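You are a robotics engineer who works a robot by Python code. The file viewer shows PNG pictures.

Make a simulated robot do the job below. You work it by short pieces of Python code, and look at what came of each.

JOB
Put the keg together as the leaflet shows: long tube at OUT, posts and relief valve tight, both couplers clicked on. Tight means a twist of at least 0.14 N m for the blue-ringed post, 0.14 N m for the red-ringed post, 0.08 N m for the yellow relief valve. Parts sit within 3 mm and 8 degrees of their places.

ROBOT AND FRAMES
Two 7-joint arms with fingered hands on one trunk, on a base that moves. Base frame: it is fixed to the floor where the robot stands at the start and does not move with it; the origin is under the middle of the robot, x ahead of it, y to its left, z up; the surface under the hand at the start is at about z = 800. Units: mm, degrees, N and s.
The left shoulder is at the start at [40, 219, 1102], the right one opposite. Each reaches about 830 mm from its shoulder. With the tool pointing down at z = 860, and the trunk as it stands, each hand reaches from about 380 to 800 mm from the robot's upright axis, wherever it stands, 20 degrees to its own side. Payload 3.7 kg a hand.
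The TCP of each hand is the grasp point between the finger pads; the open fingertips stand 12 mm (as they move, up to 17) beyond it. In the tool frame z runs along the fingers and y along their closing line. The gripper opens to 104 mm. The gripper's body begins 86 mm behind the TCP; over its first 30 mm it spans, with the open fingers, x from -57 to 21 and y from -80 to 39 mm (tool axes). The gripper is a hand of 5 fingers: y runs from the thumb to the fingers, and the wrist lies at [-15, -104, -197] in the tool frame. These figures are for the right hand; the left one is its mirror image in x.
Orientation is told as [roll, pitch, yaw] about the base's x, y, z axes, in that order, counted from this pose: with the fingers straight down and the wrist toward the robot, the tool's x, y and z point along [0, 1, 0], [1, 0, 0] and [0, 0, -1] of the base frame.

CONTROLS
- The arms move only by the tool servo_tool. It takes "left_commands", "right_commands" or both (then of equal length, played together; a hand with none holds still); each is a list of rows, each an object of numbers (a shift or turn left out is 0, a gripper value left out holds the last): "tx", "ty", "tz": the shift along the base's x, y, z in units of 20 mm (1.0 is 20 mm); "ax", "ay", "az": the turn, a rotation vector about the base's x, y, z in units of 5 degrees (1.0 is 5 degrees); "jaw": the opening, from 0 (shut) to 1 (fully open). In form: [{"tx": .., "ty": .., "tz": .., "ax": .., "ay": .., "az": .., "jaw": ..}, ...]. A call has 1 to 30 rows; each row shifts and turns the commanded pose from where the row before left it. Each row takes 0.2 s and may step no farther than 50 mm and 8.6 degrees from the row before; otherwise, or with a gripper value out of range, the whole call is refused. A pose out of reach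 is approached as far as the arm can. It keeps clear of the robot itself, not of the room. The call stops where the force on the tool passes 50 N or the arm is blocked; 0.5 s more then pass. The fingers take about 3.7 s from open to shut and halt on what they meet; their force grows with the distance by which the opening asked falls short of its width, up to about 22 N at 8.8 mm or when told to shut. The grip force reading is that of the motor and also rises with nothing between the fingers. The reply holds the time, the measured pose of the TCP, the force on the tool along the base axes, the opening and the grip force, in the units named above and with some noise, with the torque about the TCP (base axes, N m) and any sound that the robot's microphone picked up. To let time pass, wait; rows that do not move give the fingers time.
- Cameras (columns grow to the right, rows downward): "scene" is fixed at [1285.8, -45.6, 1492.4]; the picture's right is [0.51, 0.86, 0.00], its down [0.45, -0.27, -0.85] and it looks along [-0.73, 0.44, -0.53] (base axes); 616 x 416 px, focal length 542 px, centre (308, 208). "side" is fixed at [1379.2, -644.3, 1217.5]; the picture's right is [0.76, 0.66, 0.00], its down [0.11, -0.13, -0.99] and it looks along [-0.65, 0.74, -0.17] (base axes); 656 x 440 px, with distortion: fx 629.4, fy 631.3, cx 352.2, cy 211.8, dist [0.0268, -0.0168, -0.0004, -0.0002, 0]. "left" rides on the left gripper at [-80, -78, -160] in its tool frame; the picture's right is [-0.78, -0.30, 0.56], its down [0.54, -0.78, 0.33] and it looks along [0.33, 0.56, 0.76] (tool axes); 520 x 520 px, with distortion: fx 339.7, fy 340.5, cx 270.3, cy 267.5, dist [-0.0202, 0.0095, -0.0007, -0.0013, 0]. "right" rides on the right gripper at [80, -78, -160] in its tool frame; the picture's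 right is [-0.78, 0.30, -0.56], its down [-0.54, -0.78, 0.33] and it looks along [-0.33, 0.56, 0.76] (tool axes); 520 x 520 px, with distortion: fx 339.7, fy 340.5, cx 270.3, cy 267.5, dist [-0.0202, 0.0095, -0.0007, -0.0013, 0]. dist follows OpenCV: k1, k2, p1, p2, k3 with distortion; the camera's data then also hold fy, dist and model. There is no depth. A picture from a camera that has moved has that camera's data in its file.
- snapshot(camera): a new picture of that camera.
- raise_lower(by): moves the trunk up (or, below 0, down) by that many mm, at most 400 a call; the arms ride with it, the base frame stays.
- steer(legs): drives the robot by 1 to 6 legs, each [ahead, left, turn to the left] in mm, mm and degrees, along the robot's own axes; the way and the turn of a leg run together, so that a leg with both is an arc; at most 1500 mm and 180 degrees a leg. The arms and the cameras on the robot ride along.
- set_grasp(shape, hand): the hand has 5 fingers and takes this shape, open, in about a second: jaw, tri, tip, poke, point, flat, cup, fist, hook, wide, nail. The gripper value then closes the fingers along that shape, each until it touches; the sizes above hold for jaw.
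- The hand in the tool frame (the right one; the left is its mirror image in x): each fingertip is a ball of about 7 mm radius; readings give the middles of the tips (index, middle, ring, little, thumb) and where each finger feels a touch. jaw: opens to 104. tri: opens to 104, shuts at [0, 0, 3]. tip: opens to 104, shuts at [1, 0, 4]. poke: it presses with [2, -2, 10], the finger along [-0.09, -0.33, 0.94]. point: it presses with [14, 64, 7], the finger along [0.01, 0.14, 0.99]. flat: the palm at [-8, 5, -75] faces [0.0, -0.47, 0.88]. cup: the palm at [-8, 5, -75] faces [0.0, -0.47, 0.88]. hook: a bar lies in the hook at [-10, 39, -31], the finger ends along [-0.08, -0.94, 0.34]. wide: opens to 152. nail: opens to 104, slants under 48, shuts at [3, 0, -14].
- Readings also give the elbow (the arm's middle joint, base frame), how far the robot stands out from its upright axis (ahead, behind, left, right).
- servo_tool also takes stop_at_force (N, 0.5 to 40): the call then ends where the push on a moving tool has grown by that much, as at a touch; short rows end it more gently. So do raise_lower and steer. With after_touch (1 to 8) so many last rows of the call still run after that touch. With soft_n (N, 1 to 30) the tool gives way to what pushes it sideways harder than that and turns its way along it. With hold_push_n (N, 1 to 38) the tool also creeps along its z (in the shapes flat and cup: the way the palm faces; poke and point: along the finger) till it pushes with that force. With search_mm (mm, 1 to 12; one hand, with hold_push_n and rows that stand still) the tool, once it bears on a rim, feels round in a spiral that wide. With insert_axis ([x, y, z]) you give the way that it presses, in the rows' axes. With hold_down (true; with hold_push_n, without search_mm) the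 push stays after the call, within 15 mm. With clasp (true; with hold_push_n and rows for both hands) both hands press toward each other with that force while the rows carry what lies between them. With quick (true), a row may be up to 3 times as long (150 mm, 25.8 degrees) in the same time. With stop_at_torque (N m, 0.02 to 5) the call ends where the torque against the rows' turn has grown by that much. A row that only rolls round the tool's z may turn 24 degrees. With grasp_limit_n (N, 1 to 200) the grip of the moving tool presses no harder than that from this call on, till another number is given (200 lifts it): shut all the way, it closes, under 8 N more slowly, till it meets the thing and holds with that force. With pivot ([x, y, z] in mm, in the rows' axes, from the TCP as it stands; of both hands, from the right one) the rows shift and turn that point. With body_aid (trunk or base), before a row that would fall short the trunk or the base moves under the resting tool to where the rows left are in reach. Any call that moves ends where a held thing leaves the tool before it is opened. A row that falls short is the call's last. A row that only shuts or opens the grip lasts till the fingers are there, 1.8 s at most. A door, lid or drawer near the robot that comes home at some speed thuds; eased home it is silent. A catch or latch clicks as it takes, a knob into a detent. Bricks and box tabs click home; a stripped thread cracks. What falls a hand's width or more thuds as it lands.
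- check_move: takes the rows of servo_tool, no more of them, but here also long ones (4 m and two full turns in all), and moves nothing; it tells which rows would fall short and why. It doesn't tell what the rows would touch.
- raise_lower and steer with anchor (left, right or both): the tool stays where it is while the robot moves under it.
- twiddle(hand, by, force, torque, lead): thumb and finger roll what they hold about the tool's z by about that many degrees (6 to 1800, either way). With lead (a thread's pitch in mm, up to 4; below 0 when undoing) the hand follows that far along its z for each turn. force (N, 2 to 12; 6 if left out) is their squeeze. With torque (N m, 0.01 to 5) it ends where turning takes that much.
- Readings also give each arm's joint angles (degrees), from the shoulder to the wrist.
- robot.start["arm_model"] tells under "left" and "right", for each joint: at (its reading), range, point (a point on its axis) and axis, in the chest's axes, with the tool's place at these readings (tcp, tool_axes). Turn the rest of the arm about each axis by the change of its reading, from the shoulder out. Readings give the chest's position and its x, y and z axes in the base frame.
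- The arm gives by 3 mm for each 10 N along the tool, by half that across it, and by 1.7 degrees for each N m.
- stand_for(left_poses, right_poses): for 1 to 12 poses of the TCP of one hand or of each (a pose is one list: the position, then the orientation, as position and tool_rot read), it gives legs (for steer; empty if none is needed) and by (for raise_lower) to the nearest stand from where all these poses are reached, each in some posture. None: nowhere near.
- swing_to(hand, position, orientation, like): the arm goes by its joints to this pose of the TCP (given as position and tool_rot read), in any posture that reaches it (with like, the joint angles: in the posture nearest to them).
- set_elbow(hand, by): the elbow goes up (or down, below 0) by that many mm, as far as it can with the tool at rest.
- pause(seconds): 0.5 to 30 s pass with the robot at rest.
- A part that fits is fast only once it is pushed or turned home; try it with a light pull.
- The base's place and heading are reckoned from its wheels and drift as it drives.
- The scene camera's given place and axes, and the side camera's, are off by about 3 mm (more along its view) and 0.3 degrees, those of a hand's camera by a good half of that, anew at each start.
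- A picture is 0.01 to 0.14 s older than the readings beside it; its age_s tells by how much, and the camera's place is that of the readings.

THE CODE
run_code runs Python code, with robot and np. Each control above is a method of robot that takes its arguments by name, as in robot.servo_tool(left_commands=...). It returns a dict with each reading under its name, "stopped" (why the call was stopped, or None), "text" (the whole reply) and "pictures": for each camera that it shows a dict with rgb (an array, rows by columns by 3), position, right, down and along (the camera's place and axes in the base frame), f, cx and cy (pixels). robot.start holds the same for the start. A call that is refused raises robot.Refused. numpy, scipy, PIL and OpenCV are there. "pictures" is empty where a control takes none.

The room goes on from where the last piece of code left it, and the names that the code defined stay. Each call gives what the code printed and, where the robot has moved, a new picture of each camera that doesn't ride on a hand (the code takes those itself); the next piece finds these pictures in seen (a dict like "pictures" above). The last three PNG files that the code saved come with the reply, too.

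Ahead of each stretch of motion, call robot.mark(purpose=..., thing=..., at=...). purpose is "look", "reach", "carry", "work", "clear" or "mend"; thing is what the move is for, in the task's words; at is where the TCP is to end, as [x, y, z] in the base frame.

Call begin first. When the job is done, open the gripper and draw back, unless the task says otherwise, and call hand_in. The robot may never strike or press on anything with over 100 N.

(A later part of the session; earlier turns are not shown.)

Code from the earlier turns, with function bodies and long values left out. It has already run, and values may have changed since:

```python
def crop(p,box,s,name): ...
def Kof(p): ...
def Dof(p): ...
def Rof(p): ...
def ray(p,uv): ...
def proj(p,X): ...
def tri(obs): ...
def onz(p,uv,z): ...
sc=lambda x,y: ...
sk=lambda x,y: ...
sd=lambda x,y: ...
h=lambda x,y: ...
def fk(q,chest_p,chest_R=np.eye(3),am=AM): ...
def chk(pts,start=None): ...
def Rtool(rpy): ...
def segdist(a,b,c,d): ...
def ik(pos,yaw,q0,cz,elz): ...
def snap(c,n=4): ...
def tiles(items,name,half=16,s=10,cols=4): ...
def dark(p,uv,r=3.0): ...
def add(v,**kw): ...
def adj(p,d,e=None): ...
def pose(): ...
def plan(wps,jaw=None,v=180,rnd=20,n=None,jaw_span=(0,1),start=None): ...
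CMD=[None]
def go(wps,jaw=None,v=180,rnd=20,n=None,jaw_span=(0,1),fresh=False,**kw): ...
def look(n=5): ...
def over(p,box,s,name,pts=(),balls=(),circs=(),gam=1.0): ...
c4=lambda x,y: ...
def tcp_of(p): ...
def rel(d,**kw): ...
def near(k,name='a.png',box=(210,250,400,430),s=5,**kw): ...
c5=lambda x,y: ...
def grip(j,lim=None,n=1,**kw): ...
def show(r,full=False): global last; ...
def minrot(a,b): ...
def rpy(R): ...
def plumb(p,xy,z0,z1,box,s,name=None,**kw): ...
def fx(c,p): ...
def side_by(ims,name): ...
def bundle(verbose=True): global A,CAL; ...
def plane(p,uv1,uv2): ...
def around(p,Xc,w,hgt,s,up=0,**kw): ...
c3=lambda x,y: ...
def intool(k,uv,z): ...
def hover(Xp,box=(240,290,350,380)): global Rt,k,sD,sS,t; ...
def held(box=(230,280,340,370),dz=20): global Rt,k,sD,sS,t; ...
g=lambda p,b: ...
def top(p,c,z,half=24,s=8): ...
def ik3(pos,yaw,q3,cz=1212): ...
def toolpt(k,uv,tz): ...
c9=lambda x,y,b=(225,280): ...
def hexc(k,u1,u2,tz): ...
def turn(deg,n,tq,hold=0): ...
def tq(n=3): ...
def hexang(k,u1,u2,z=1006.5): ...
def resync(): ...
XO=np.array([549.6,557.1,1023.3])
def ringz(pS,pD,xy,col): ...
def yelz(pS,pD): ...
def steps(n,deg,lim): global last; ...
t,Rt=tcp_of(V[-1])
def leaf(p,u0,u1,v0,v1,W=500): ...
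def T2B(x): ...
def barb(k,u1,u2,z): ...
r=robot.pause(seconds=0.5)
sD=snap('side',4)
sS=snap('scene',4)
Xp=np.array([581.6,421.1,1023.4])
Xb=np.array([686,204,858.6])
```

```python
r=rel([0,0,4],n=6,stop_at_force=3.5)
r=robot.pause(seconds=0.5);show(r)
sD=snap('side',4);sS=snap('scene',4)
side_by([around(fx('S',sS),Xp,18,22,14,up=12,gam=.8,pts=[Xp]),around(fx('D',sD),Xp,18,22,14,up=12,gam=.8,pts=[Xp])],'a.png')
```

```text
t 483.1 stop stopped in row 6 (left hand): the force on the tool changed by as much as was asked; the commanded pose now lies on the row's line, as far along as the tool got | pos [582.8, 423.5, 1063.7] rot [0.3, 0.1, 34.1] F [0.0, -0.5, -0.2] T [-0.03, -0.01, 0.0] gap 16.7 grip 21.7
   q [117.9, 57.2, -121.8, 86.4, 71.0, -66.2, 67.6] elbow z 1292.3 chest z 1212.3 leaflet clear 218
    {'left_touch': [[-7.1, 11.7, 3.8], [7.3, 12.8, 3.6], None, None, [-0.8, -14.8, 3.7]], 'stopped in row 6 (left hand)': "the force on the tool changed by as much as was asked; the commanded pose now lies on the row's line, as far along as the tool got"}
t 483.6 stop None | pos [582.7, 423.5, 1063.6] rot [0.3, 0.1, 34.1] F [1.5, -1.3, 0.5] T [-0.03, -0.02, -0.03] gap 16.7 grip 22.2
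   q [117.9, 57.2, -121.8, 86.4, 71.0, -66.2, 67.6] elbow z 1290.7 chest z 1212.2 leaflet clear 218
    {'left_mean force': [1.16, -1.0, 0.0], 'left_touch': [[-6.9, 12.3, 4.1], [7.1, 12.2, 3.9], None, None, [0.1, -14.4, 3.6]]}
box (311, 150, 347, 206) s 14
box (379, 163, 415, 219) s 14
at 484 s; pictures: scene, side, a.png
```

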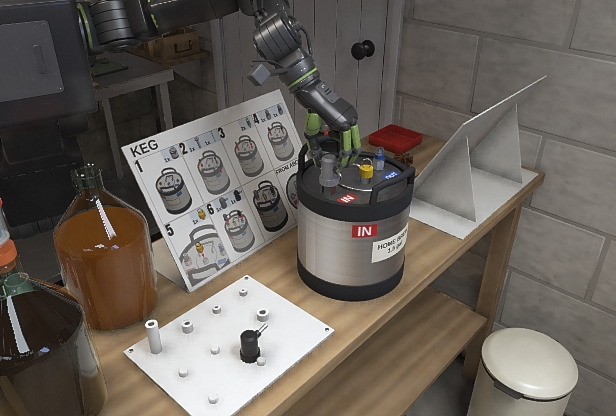

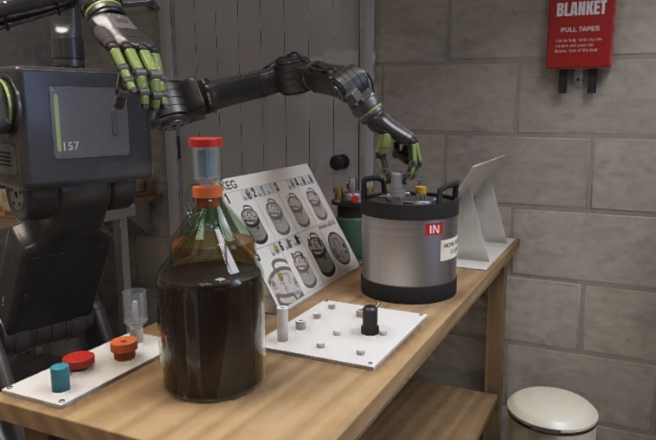

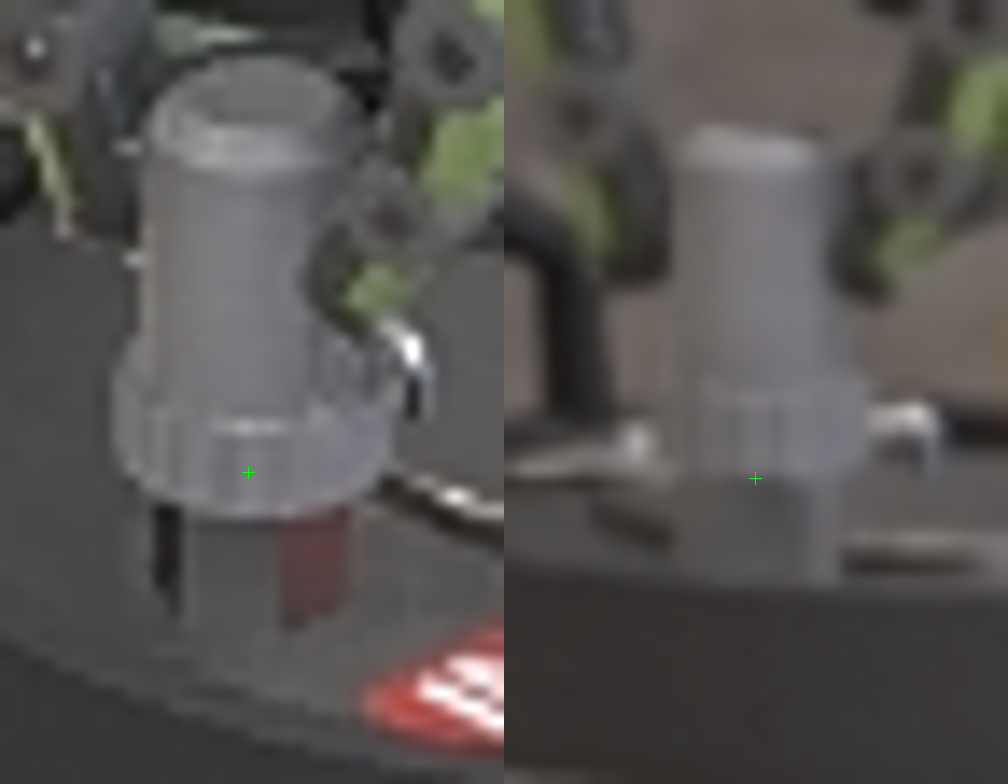

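```python
resync()
robot.mark(purpose='clear',thing='grey coupler',at=[583,423,1108])
r=grip(0.44,n=1)
k=look(4)
near(k,box=(150,200,400,450),s=4,pts=[])
```

```text
cmd [ 582.39  424.   1063.63    0.      0.     34.1 ]
t 485.7 stop None | pos [583.1, 423.4, 1063.6] rot [0.4, 0.2, 34.2] F [-0.8, 0.1, 1.3] T [-0.01, 0.01, -0.01] gap 45.4 grip 0.1
   q [117.7, 56.9, -121.8, 86.0, 71.1, -66.2, 67.4] elbow z 1289.9 chest z 1212.2 leaflet clear 218
    {'left_mean force': [0.12, -0.07, -0.48]}
   tips [[-8.7, 30.0, 3.8], [9.0, 30.8, 4.6], [0.1, -31.2, 2.7]]
L80
at 486 s; pictures: scene, side, a.png
```

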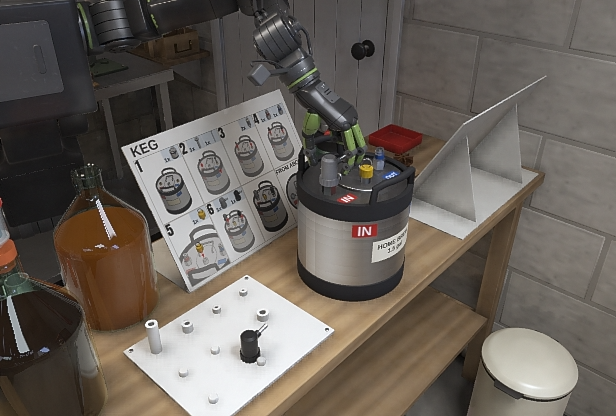

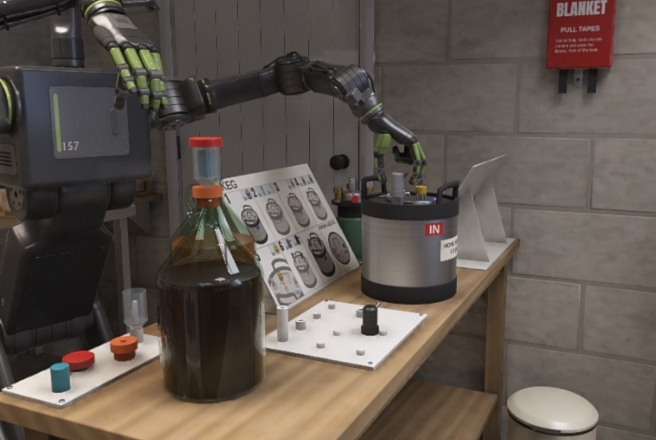

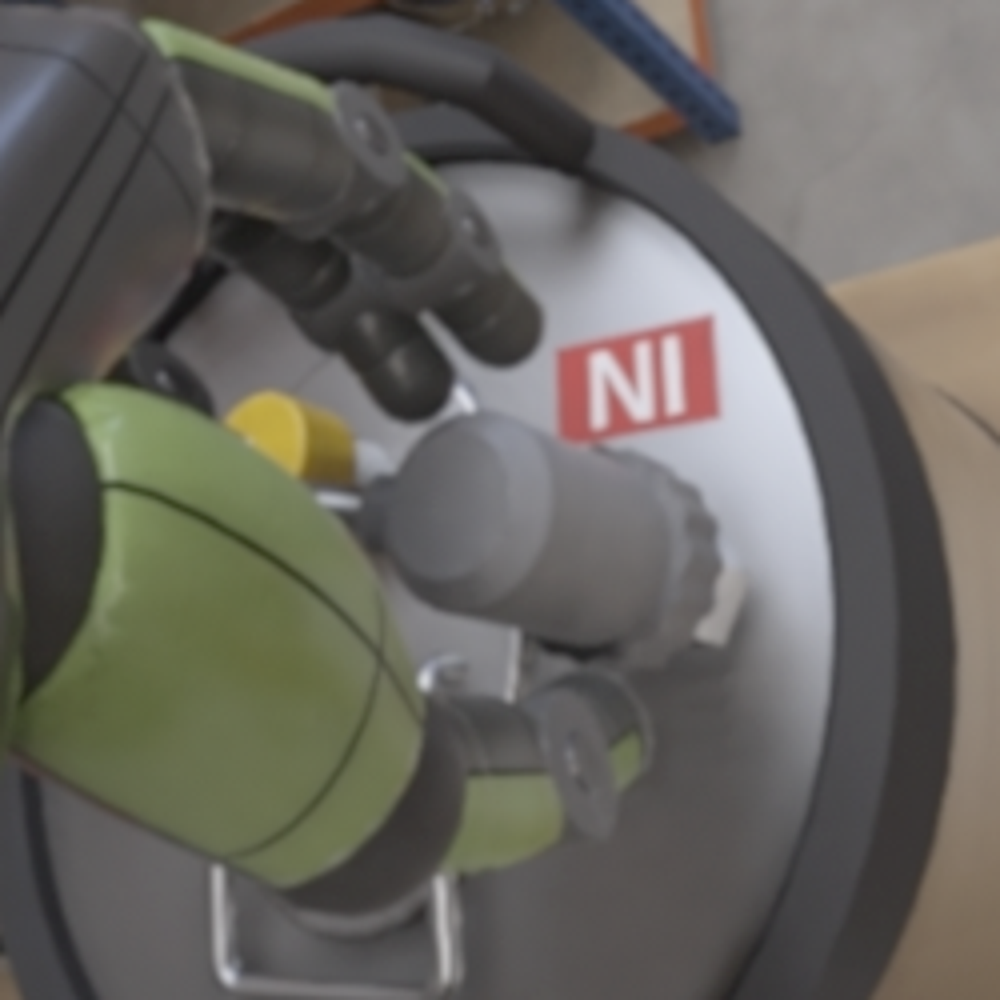

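```python
robot.mark(purpose='reach',thing='black coupler',at=[686.5,204.5,900])
r=go([(582.4,424,1120,34),(660,280,1085,12),(686.5,204.5,960,0),(686.5,204.5,900,0)],jaw=0.42,v=190,rnd=18)
hover(np.array([686,204,858.6]),box=(230,290,380,420))
```

```text
t 490.1 stop None | pos [684.7, 203.3, 898.3] rot [0.2, 0.3, 0.2] F [-0.4, 0.1, -1.2] T [0.0, -0.01, -0.03] gap 43.6 grip 0.1
   q [89.9, 25.8, -115.5, 59.3, 74.1, -39.3, 49.3] elbow z 1202.9 chest z 1212.3 leaflet clear 141
L81
tcp [685.35 204.78 899.  ] cmd [686.5 204.5 900.    0.    0.    0. ] box (230, 290, 380, 420)
box (231, 300, 267, 356) s 14
box (352, 272, 388, 328) s 14
at 490 s; pictures: scene, side, a.png, b.png
```

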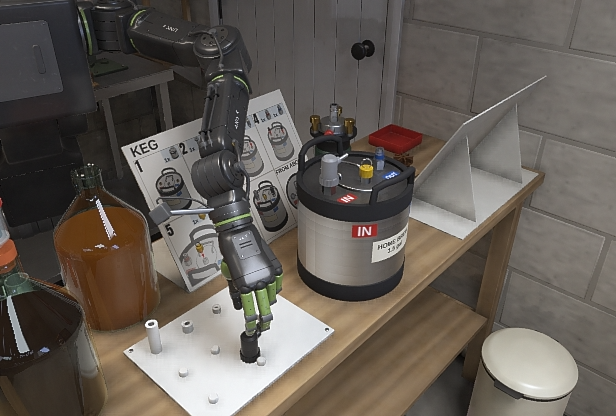

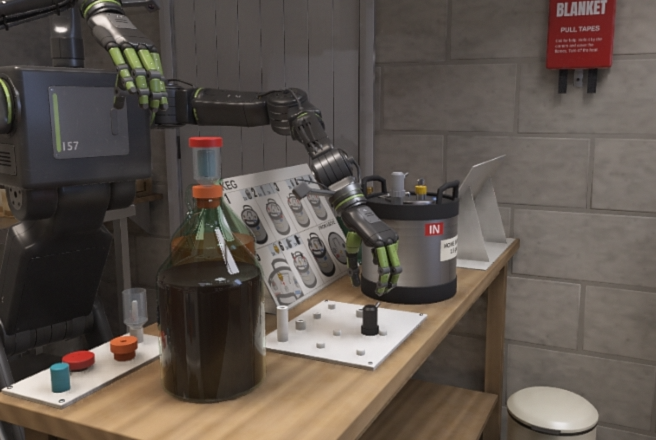

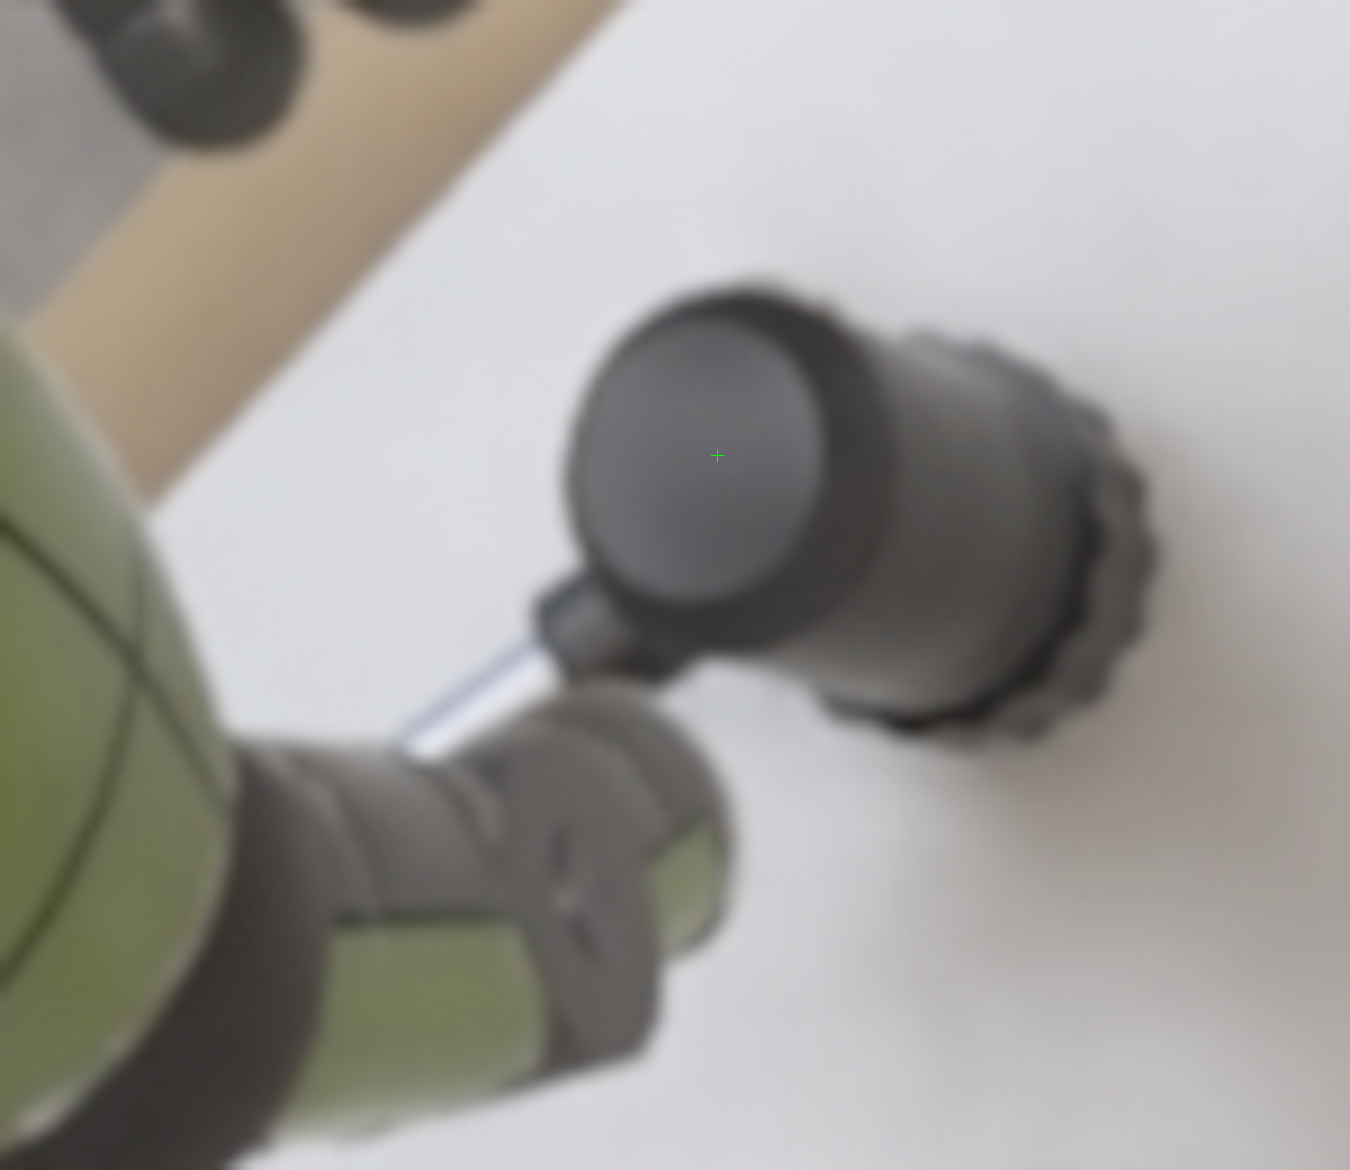

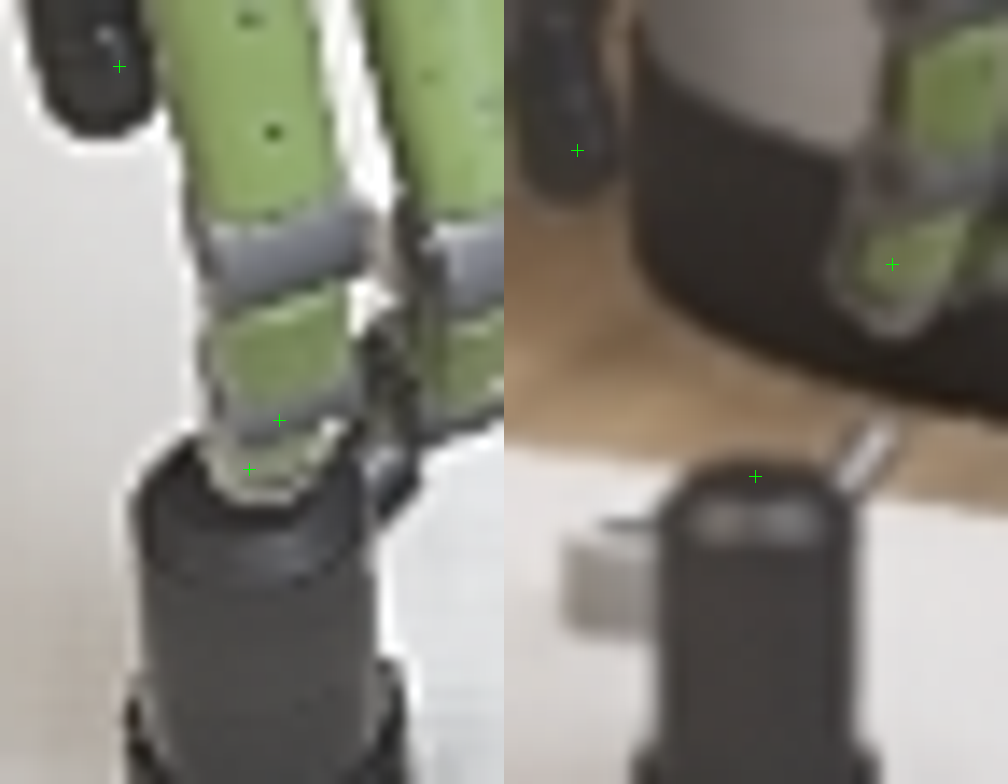

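```python
uv=(230+702/9-0.5,290+461/9-0.5)
print(intool(k,uv,858.6))
print(intool(k,(230+420/9-.5,290+752/9-.5),858))
print(intool(k,(230+545/9-.5,290+662/9-.5),851))
```

```text
(array([686.69, 205.48, 858.6 ]), array([ 0.5 ,  1.55, 40.39]))
(array([677.87, 235.96, 858.  ]), array([31.02, -7.1 , 41.17]))
(array([681.79, 226.97, 851.  ]), array([21.98, -3.2 , 48.11]))
at 490 s; pictures: none, as the robot has not moved
```

```python
robot.mark(purpose='reach',thing='black coupler',at=[688,205.3,845])
r=go([(688,205.3,885,0),(688,205.3,845.5,0)],v=70,rnd=6,stop_at_force=5)
if not r['stopped']:
    r=grip(0,14,n=2)
    hover(np.array([686.7,205.5,858.6]),box=(230,280,360,390))
```

```text
t 492.7 stop None | pos [687.4, 204.5, 844.6] rot [0.3, 0.5, 0.1] F [-1.5, 0.0, -0.1] T [0.03, 0.0, 0.04] gap 43.6 grip 0.1
   q [83.7, 22.4, -116.9, 51.8, 74.0, -33.8, 48.5] elbow z 1172.9 chest z 1212.5 leaflet clear 114
t 494.8 stop None | pos [687.5, 204.3, 844.6] rot [0.1, 0.3, 0.2] F [1.4, 0.2, 1.3] T [0.02, 0.0, 0.03] gap 15.7 grip 9.9
   q [83.6, 22.3, -116.9, 51.8, 74.0, -33.7, 48.6] elbow z 1172.9 chest z 1212.5 leaflet clear 114
    {'left_mean force': [0.05, 0.03, 0.37], 'left_touch': [[-6.9, 9.5, 5.3], [6.7, 10.8, 4.0], None, None, [2.0, -15.5, 3.2]]}
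   tips [[-9.1, 14.3, 5.8], [9.1, 15.7, 4.3], [0.4, -20.0, 2.4]]
L82
tcp [687.2  205.1  843.79] cmd [688.  205.3 845.5   0.    0.    0. ] box (230, 280, 360, 390)
box (232, 299, 268, 355) s 14
box (353, 272, 389, 328) s 14
at 495 s; pictures: scene, side, a.png, b.png
```

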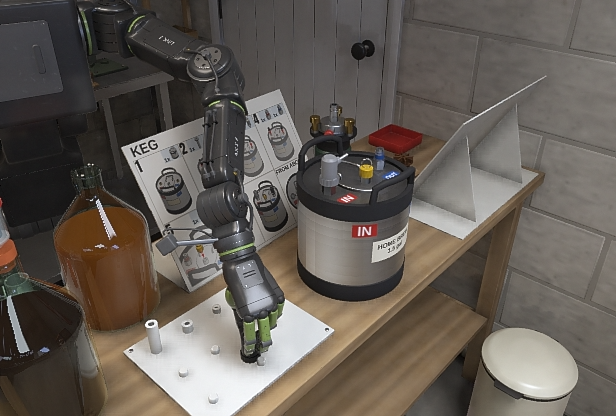

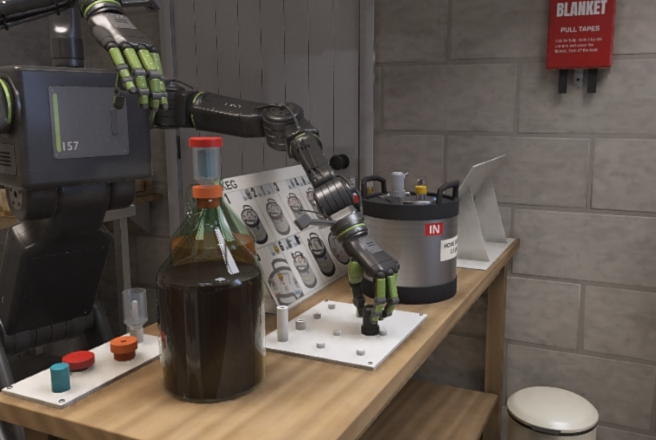

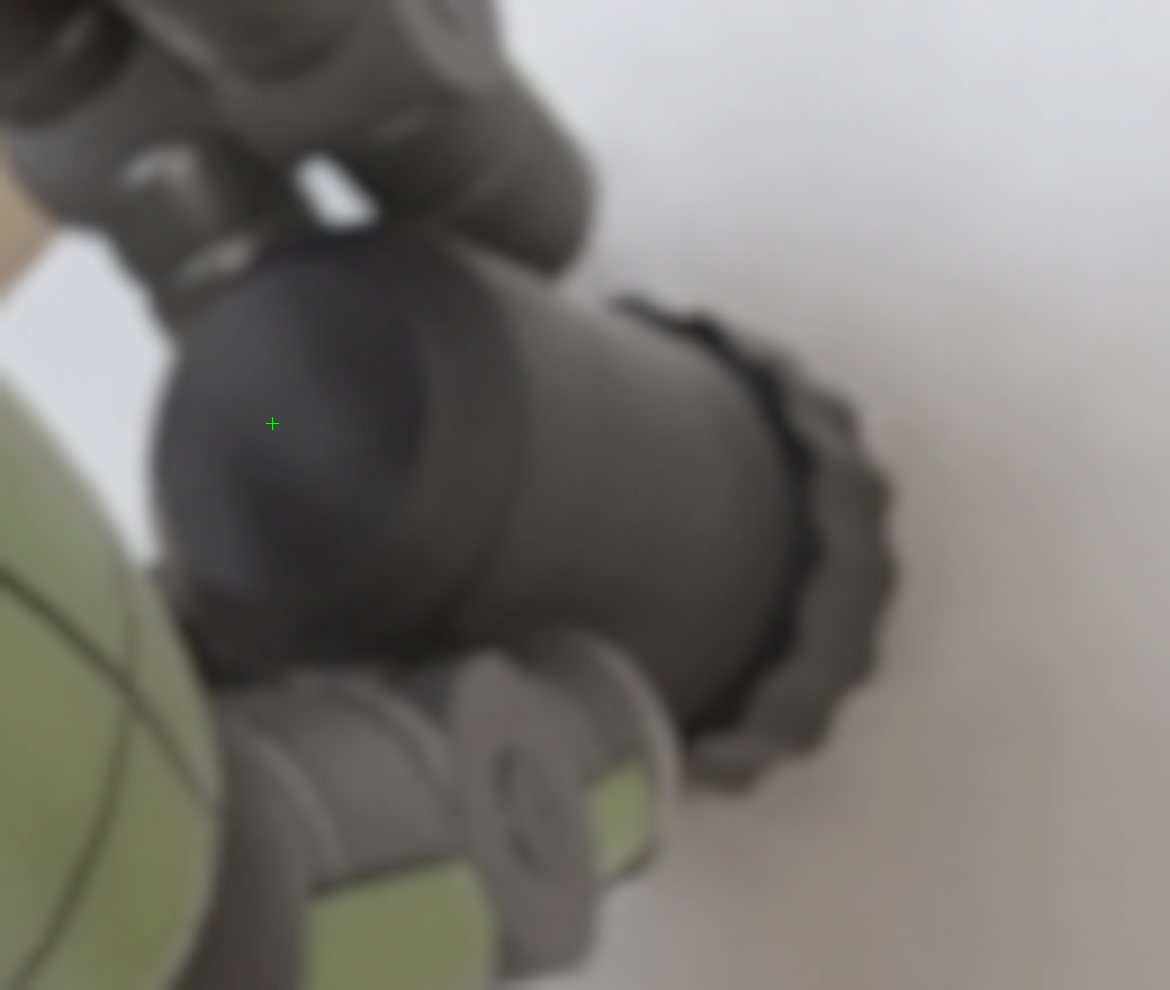

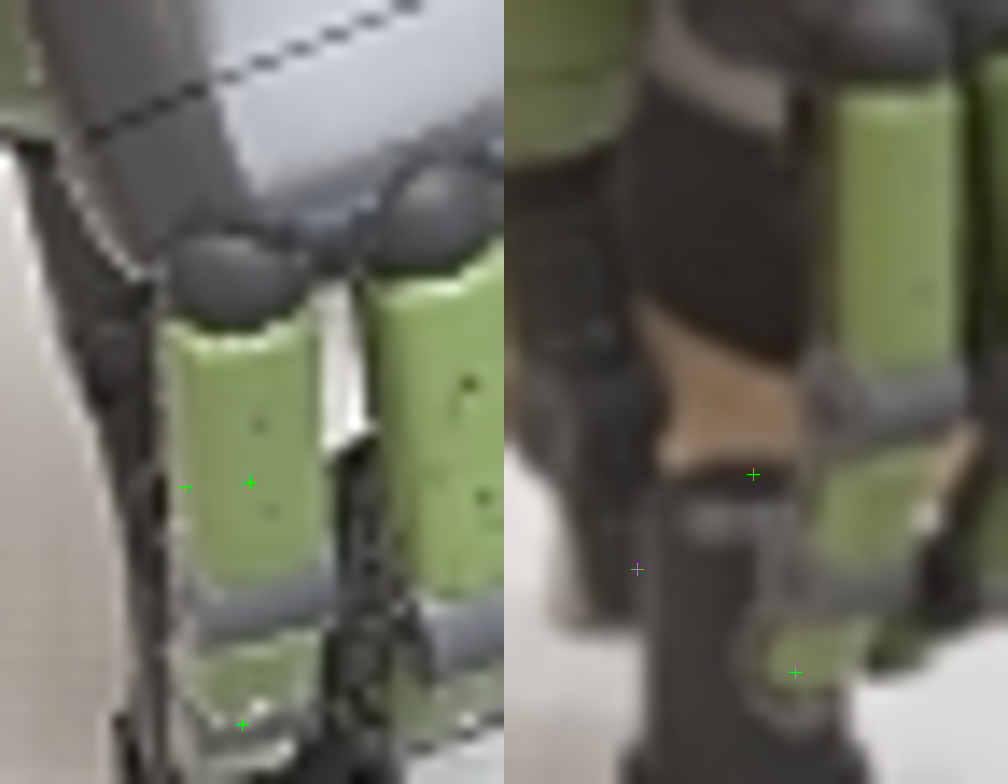

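```python
robot.mark(purpose='carry',thing='black coupler',at=[550.5,557.7,1092])
wp=[(688,205.3,990,0),(665,300,1142,2),(550.5,557.7,1140,6),(550.5,557.7,1092,6)]
rows,_=plan([(688,205.3,875,0)]+wp,None,180,20,None,(0,1),(CMD[0][:3],CMD[0][3:]))
print(len(rows),robot.check_move(left_commands=rows)['text'][:400])
r=rel([0,0,30],v=45,stop_at_force=8)
if not r['stopped'] and r['left_finger_gap']>12:
    r=go(wp,v=170,rnd=25)
    hover(XO,box=(230,280,380,410))
```

```text
25 every row is in reach
left fingertips at the last pose, as now bent (base frame): [[564.0, 549.0, 1086.0], [564.0, 567.0, 1087.0], [540.0, 579.0, 1153.0], [539.0, 591.0, 1159.0], [529.0, 556.0, 1088.0]]
t 496.6 stop None | pos [687.1, 204.2, 874.1] rot [0.1, 0.3, 0.2] F [-0.1, 0.5, -0.8] T [0.02, 0.0, 0.01] gap 16.1 grip 10.7
   q [87.0, 24.4, -115.9, 56.1, 73.7, -36.9, 49.0] elbow z 1188.6 chest z 1212.5 leaflet clear 129
    {'left_touch': [[-7.5, 9.7, 5.2], [6.6, 11.2, 4.4], None, None, [-0.4, -14.7, 2.2]]}
t 502.5 stop None | pos [550.0, 558.4, 1090.8] rot [0.3, 0.5, 5.8] F [-0.7, -0.1, 0.4] T [0.0, -0.02, -0.02] gap 15.8 grip 13.1
   q [114.5, 70.6, -109.9, 66.2, 95.3, -59.5, 0.3] elbow z 1258.6 chest z 1212.6 leaflet clear 197
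    {'left_touch': [[-6.9, 10.0, 5.5], [7.2, 11.2, 4.8], None, None, [-0.3, -14.6, 3.0]]}
L83
tcp [ 549.29  557.93 1090.79] cmd [ 550.5  557.7 1092.     0.     0.     6. ] box (230, 280, 380, 410)
box (361, 125, 397, 181) s 14
box (403, 156, 439, 212) s 14
at 503 s; pictures: scene, side, a.png, b.png
```

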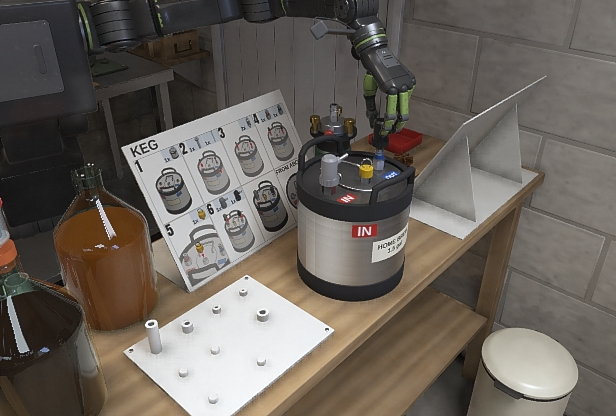

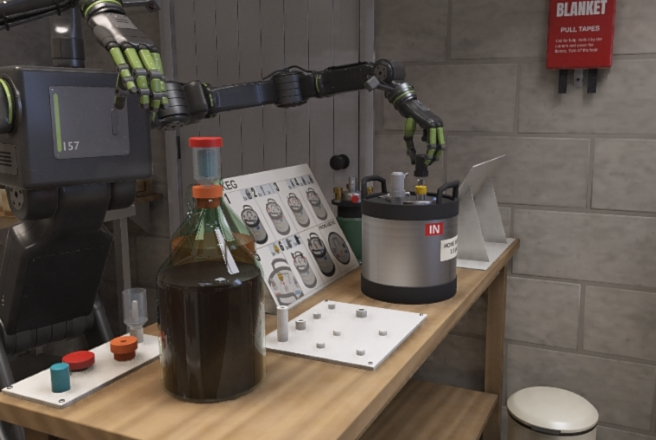

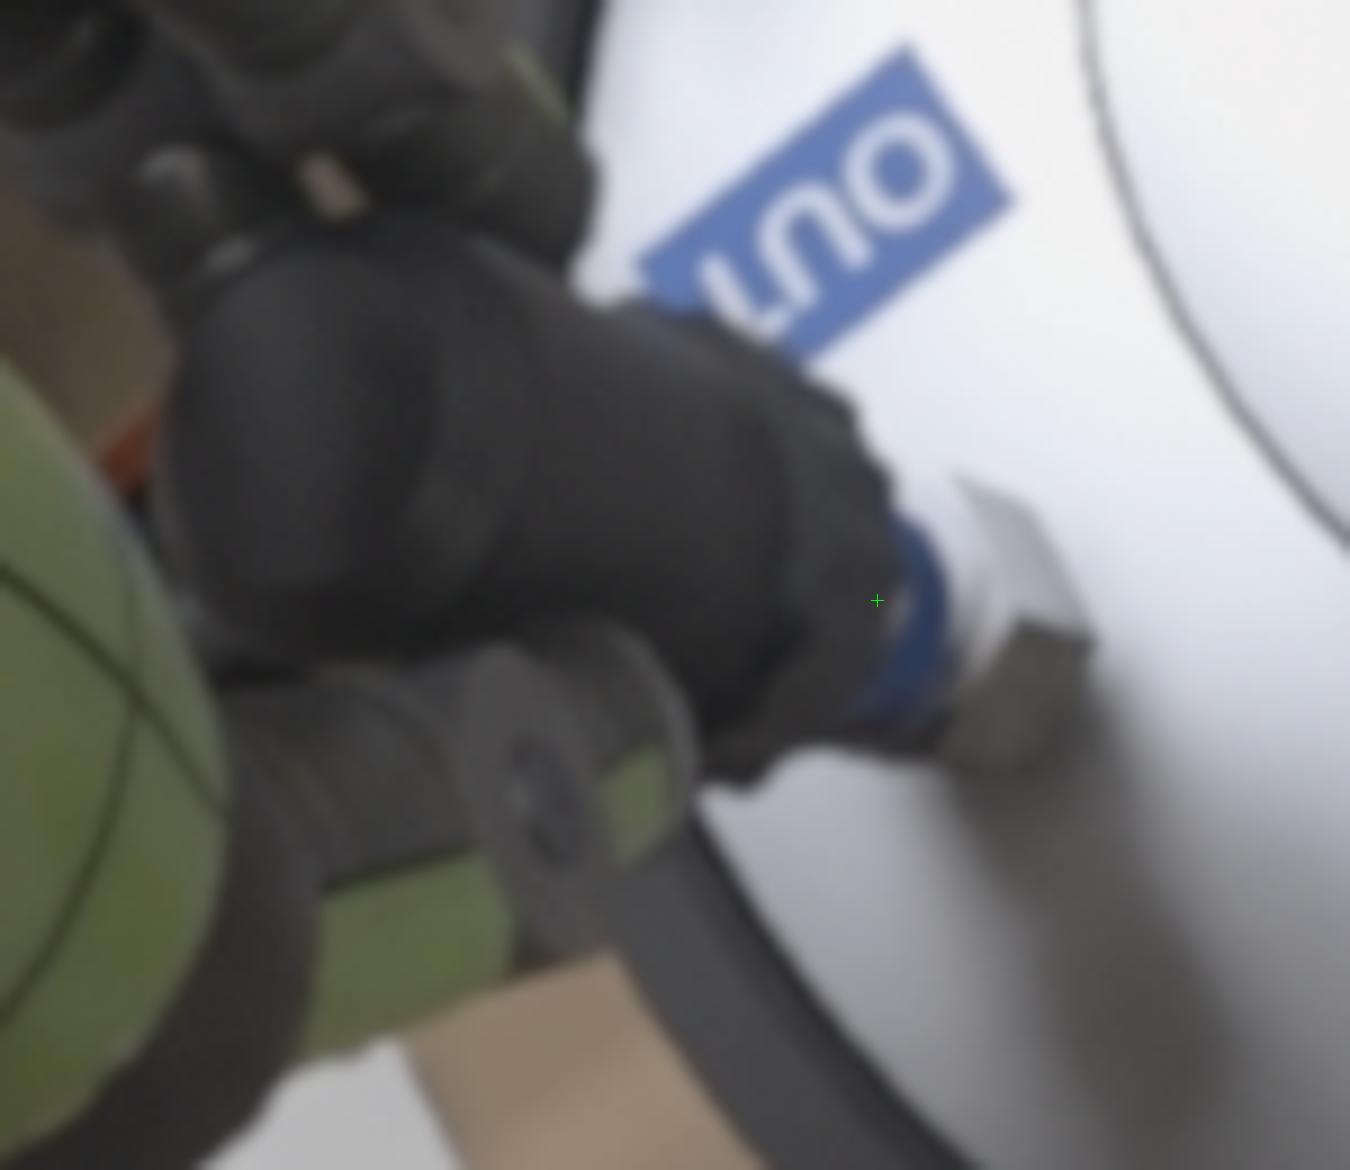

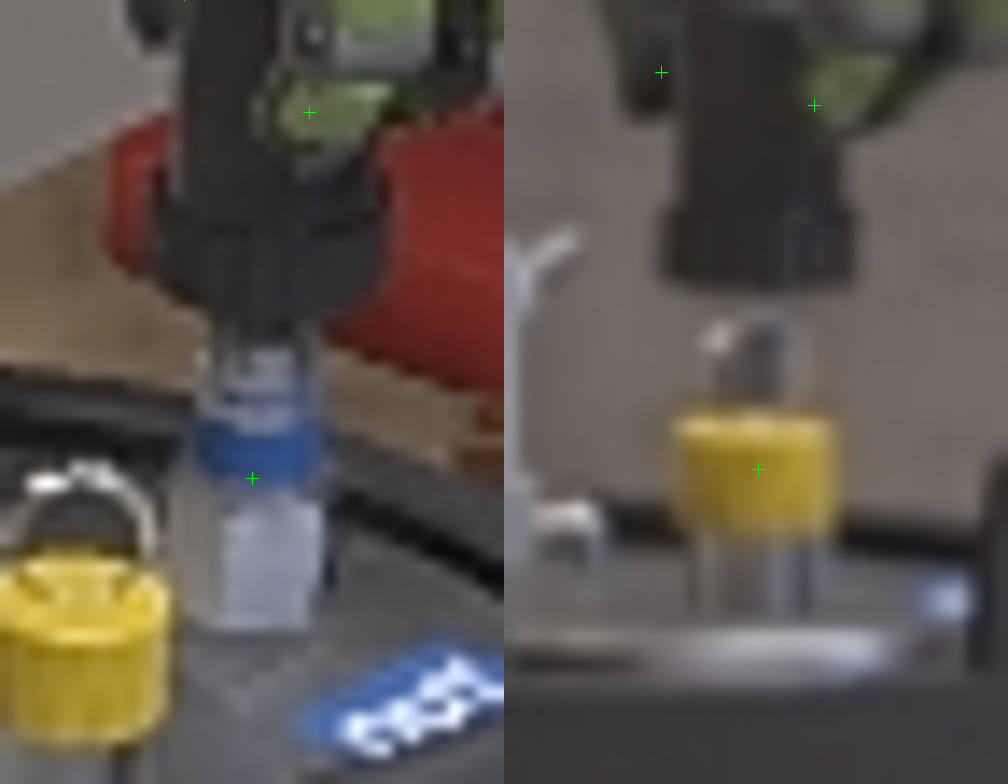

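```python
from scipy.optimize import least_squares
def P(u,v): return (230+u/9-.5,280+v/9-.5)
# collar outline (bottom edge, tool z ~36)
for tz in (34,36):
    pts=np.array([toolpt(k,P(*p),tz)[:2] for p in [(800,372),(855,410),(890,490),(900,570),(878,665),(825,742),(755,790)]])
    s=least_squares(lambda c:np.linalg.norm(pts-c[:2],axis=1)-c[2],[0,0,16]);print('collar',tz,s.x,s.fun.round(1))
    s=least_squares(lambda c:np.linalg.norm(pts-c[:2],axis=1)-16,[0,0]);print('   r16',s.x)
print('top disc',toolpt(k,P(305,420),-14.8))
# blue ring lower edge
for z in (1025,1027):
    pts=np.array([intool(k,P(*p),z)[1][:2] for p in [(895,515),(930,545),(948,600),(944,660),(920,705),(880,728)]])
    s=least_squares(lambda c:np.linalg.norm(pts-c[:2],axis=1)-c[2],[0,0,9]);print('ring',z,s.x,s.fun.round(1))
print('XO in tool',Rt.T@(XO-t), Rt.T@(XO+[0,0,23]-t))
print('hex corners',[intool(k,P(*p),1023.3)[0].round(1) for p in [(955,475),(1025,618),(935,748)]])
```

```text
collar 34 [-0.98 -1.74 16.1 ] [-0.2  0.3 -0.1 -0.  -0.  -0.1  0.1]
   r16 [-1.09 -1.81]
collar 36 [-0.15 -0.95 16.27] [-0.2  0.3 -0.1 -0.  -0.  -0.1  0.1]
   r16 [-0.44 -1.13]
top disc [ -1.52  -1.11 -14.8 ]
ring 1025 [1.55 0.77 9.18] [ 0.   0.1 -0.2  0.   0.2 -0.1]
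ring 1027 [0.82 0.07 9.1 ] [ 0.   0.1 -0.2  0.   0.2 -0.1]
XO in tool [-1.21  0.85 67.48] [-1.09  0.64 44.48]
hex corners [array([ 557. ,  547.7, 1023.3]), array([ 544.3,  546.1, 1023.3]), array([ 537.6,  556.5, 1023.3])]
at 503 s; pictures: none, as the robot has not moved
```

```python
robot.mark(purpose='carry',thing='black coupler',at=[551.6,558.3,1065])
r=go([(551.6,558.3,1087,6),(551.6,558.3,1065,6)],v=18,rnd=2,stop_at_force=4)
hover(XO,box=(230,280,380,410))
```

```text
t 505.1 stop None | pos [549.7, 557.2, 1063.4] rot [0.5, 0.4, 5.8] F [-0.9, 1.0, 1.2] T [-0.01, -0.03, -0.01] gap 15.8 grip 13.2
   q [111.0, 71.3, -110.0, 67.4, 95.1, -55.8, 0.9] elbow z 1247.7 chest z 1212.6 leaflet clear 186
    {'left_touch': [[-7.4, 10.0, 4.9], [6.8, 10.7, 3.4], None, None, [-0.2, -15.1, 3.8]]}
L84
tcp [ 550.33  558.39 1062.92] cmd [ 551.6  558.3 1065.     0.     0.     6. ] box (230, 280, 380, 410)
box (361, 125, 397, 181) s 14
box (403, 156, 439, 212) s 14
at 505 s; pictures: scene, side, a.png, b.png
```

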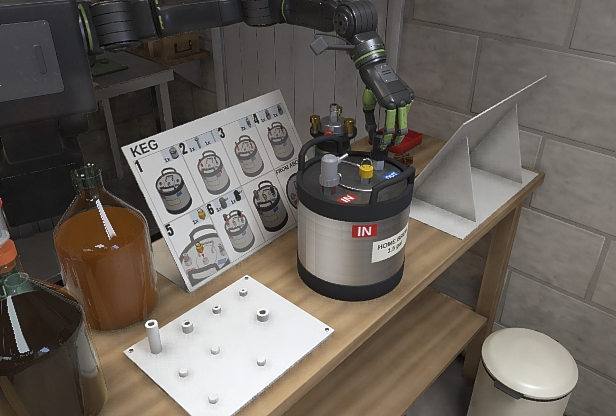

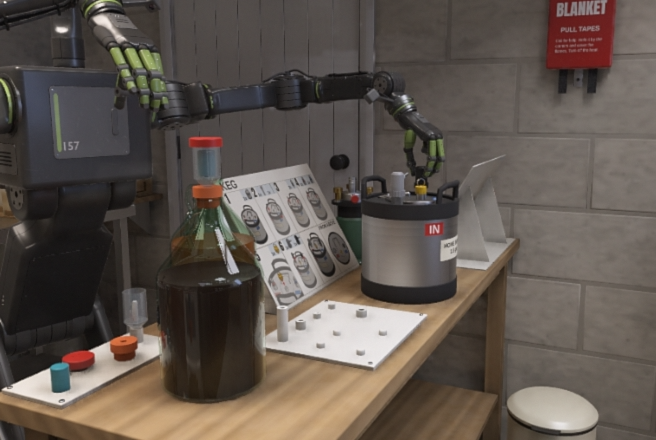

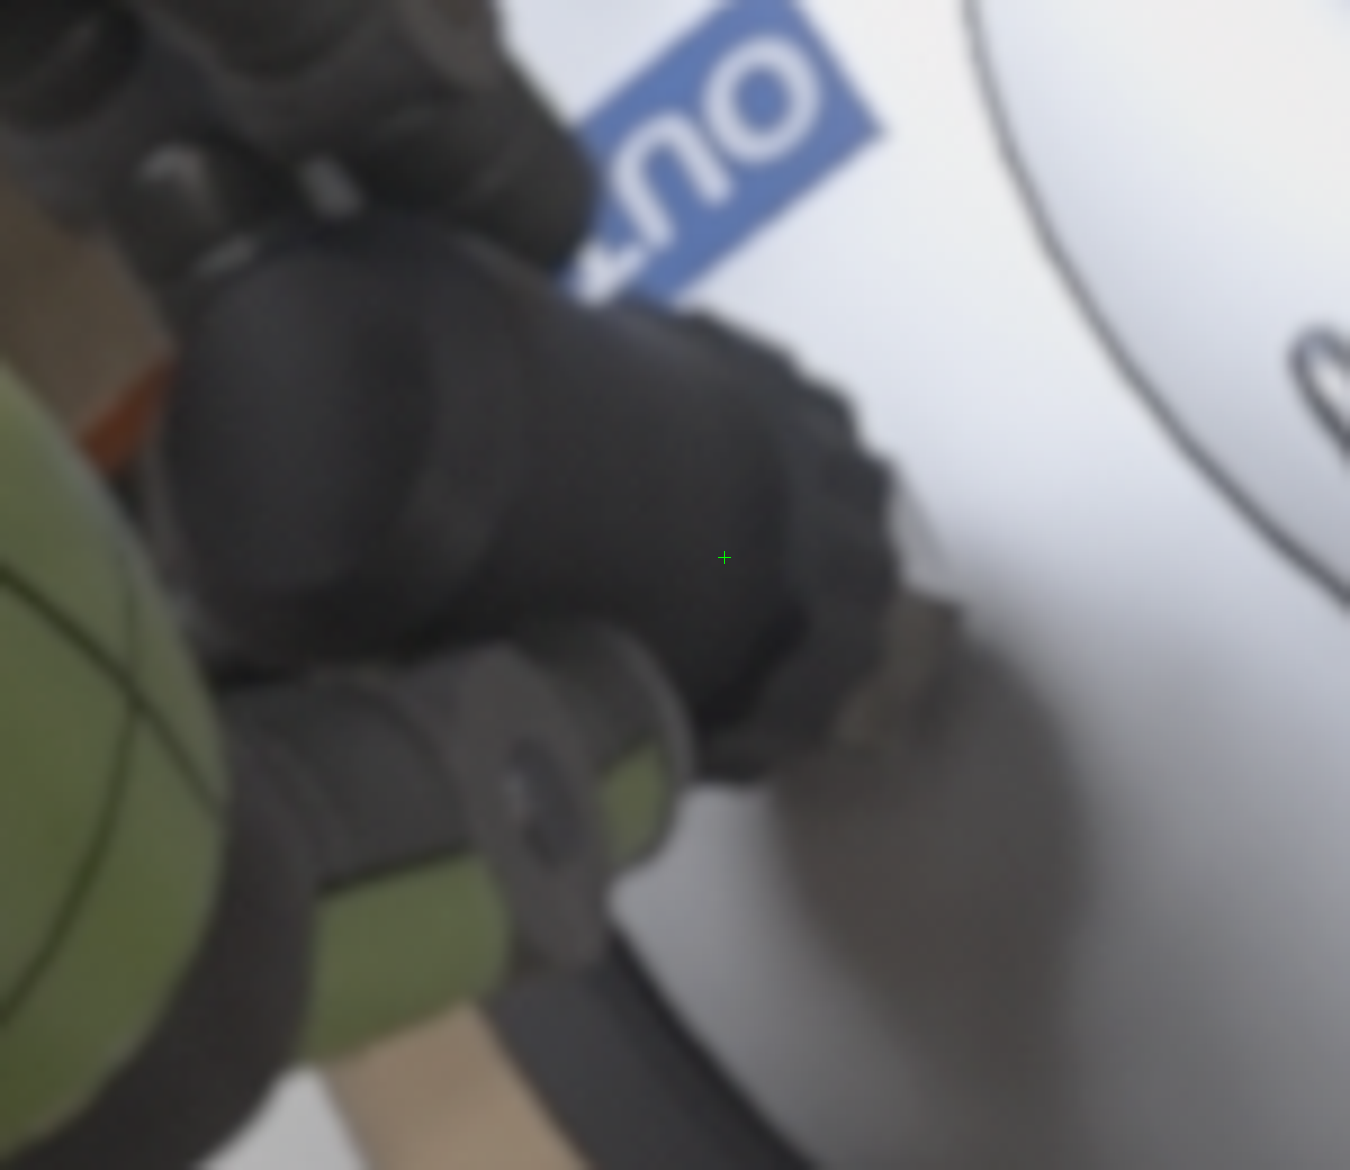

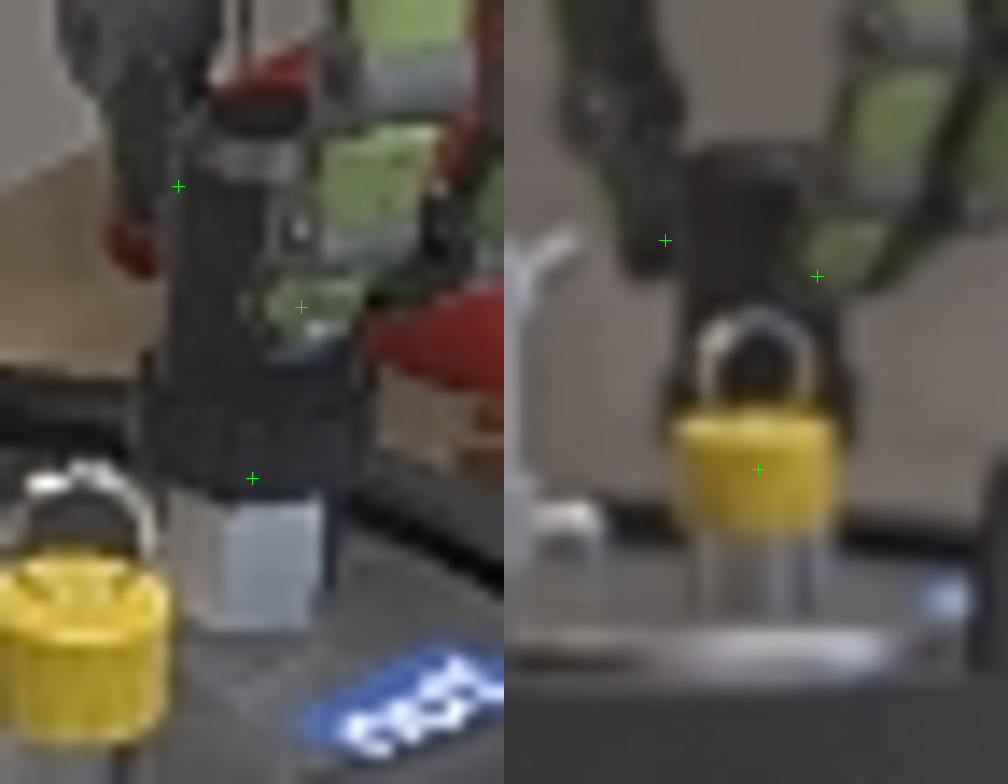

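```python
S_=fx('S',sS);D_=fx('D',sD)
tip=tri([(S_,(227+473/12-.5,312+155/12-.5)),(D_,(348+(900-528)/12-.5,284+220/12-.5))])
topc=tri([(S_,(227+264/12-.5,312+265/12-.5)),(D_,(348+(793-528)/12-.5,284+268/12-.5))])
print(tip,topc)
tp=np.array(tip[0] if isinstance(tip,tuple) else tip);tc=np.array(topc[0] if isinstance(topc,tuple) else topc)
d=tp-tc;print(np.degrees(np.arctan2(d[1],d[0])),np.hypot(*d[:2]),d[2])
# the hand picture at the hover (L81): two points on the barb's axis, for a range of heights
for z in (846,848,850,852,854,856,858):
    out=[]
    for u,v in ((545,662),(420,752)):
        x=intool('L81',(230+u/9-.5,290+v/9-.5),z)[0]-np.array([686.69,205.48,0])
        out.append((round(np.degrees(np.arctan2(x[1],x[0])),1),round(np.hypot(*x[:2]),1)))
    print(z,out)
```

```text
(array([678.98, 238.14, 856.44]), [array([-0.2, -0.2]), array([0.2, 0.1])]) (array([685.81, 203.36, 858.93]), [array([-0.1, -0.1]), array([0.1, 0.1])])
101.11117450398721 35.44991013313263 -2.4874240501609393
846 [(np.float64(97.5), np.float64(24.2)), (np.float64(97.2), np.float64(37.5))]
848 [(np.float64(99.5), np.float64(23.3)), (np.float64(98.5), np.float64(36.5))]
850 [(np.float64(101.7), np.float64(22.5)), (np.float64(99.8), np.float64(35.5))]
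852 [(np.float64(104.1), np.float64(21.6)), (np.float64(101.3), np.float64(34.5))]
854 [(np.float64(106.6), np.float64(20.9)), (np.float64(102.8), np.float64(33.6))]
856 [(np.float64(109.4), np.float64(20.1)), (np.float64(104.4), np.float64(32.6))]
858 [(np.float64(112.3), np.float64(19.4)), (np.float64(106.1), np.float64(31.7))]
at 505 s; pictures: none, as the robot has not moved
```

```python
robot.mark(purpose='work',thing='black coupler',at=[551.4,558.5,1060])
r=grip(0,22,n=2)
r=go([(551.4,558.5,1064,2.8),(551.4,558.5,1058.5,2.8)],n=9,rnd=0.3,stop_at_force=20)
```

```text
t 505.7 stop None | pos [550.2, 558.3, 1063.5] rot [0.5, 0.5, 5.7] F [-0.4, 1.5, 0.7] T [0.01, 0.03, -0.01] gap 15.4 grip 20.6
   q [111.0, 71.2, -110.0, 67.3, 95.1, -55.8, 0.9] elbow z 1249.0 chest z 1212.6 leaflet clear 186
    {'left_mean force': [0.2, 1.23, 0.96], 'left_touch': [[-7.4, 10.0, 5.4], [6.3, 11.0, 4.3], None, None, [1.0, -15.6, 3.1]]}
   tips [[-9.1, 14.6, 4.7], [9.2, 15.5, 4.4], [-0.1, -19.4, 2.6]]
t 507.8 stop None | pos [550.4, 557.8, 1062.1] rot [0.3, -0.2, 3.1] F [-0.3, 4.3, 7.4] T [0.01, 0.02, 0.08] gap 15.2 grip 22.2
   q [109.7, 71.4, -108.9, 66.2, 97.7, -55.0, -3.7] elbow z 1246.1 chest z 1212.8 leaflet clear 184
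    {'left_touch': [[-8.7, 10.1, 3.9], [7.7, 10.6, 4.1], None, None, [0.7, -15.2, 3.3]], 'heard': 'snap'}
at 508 s; pictures: scene, side
```

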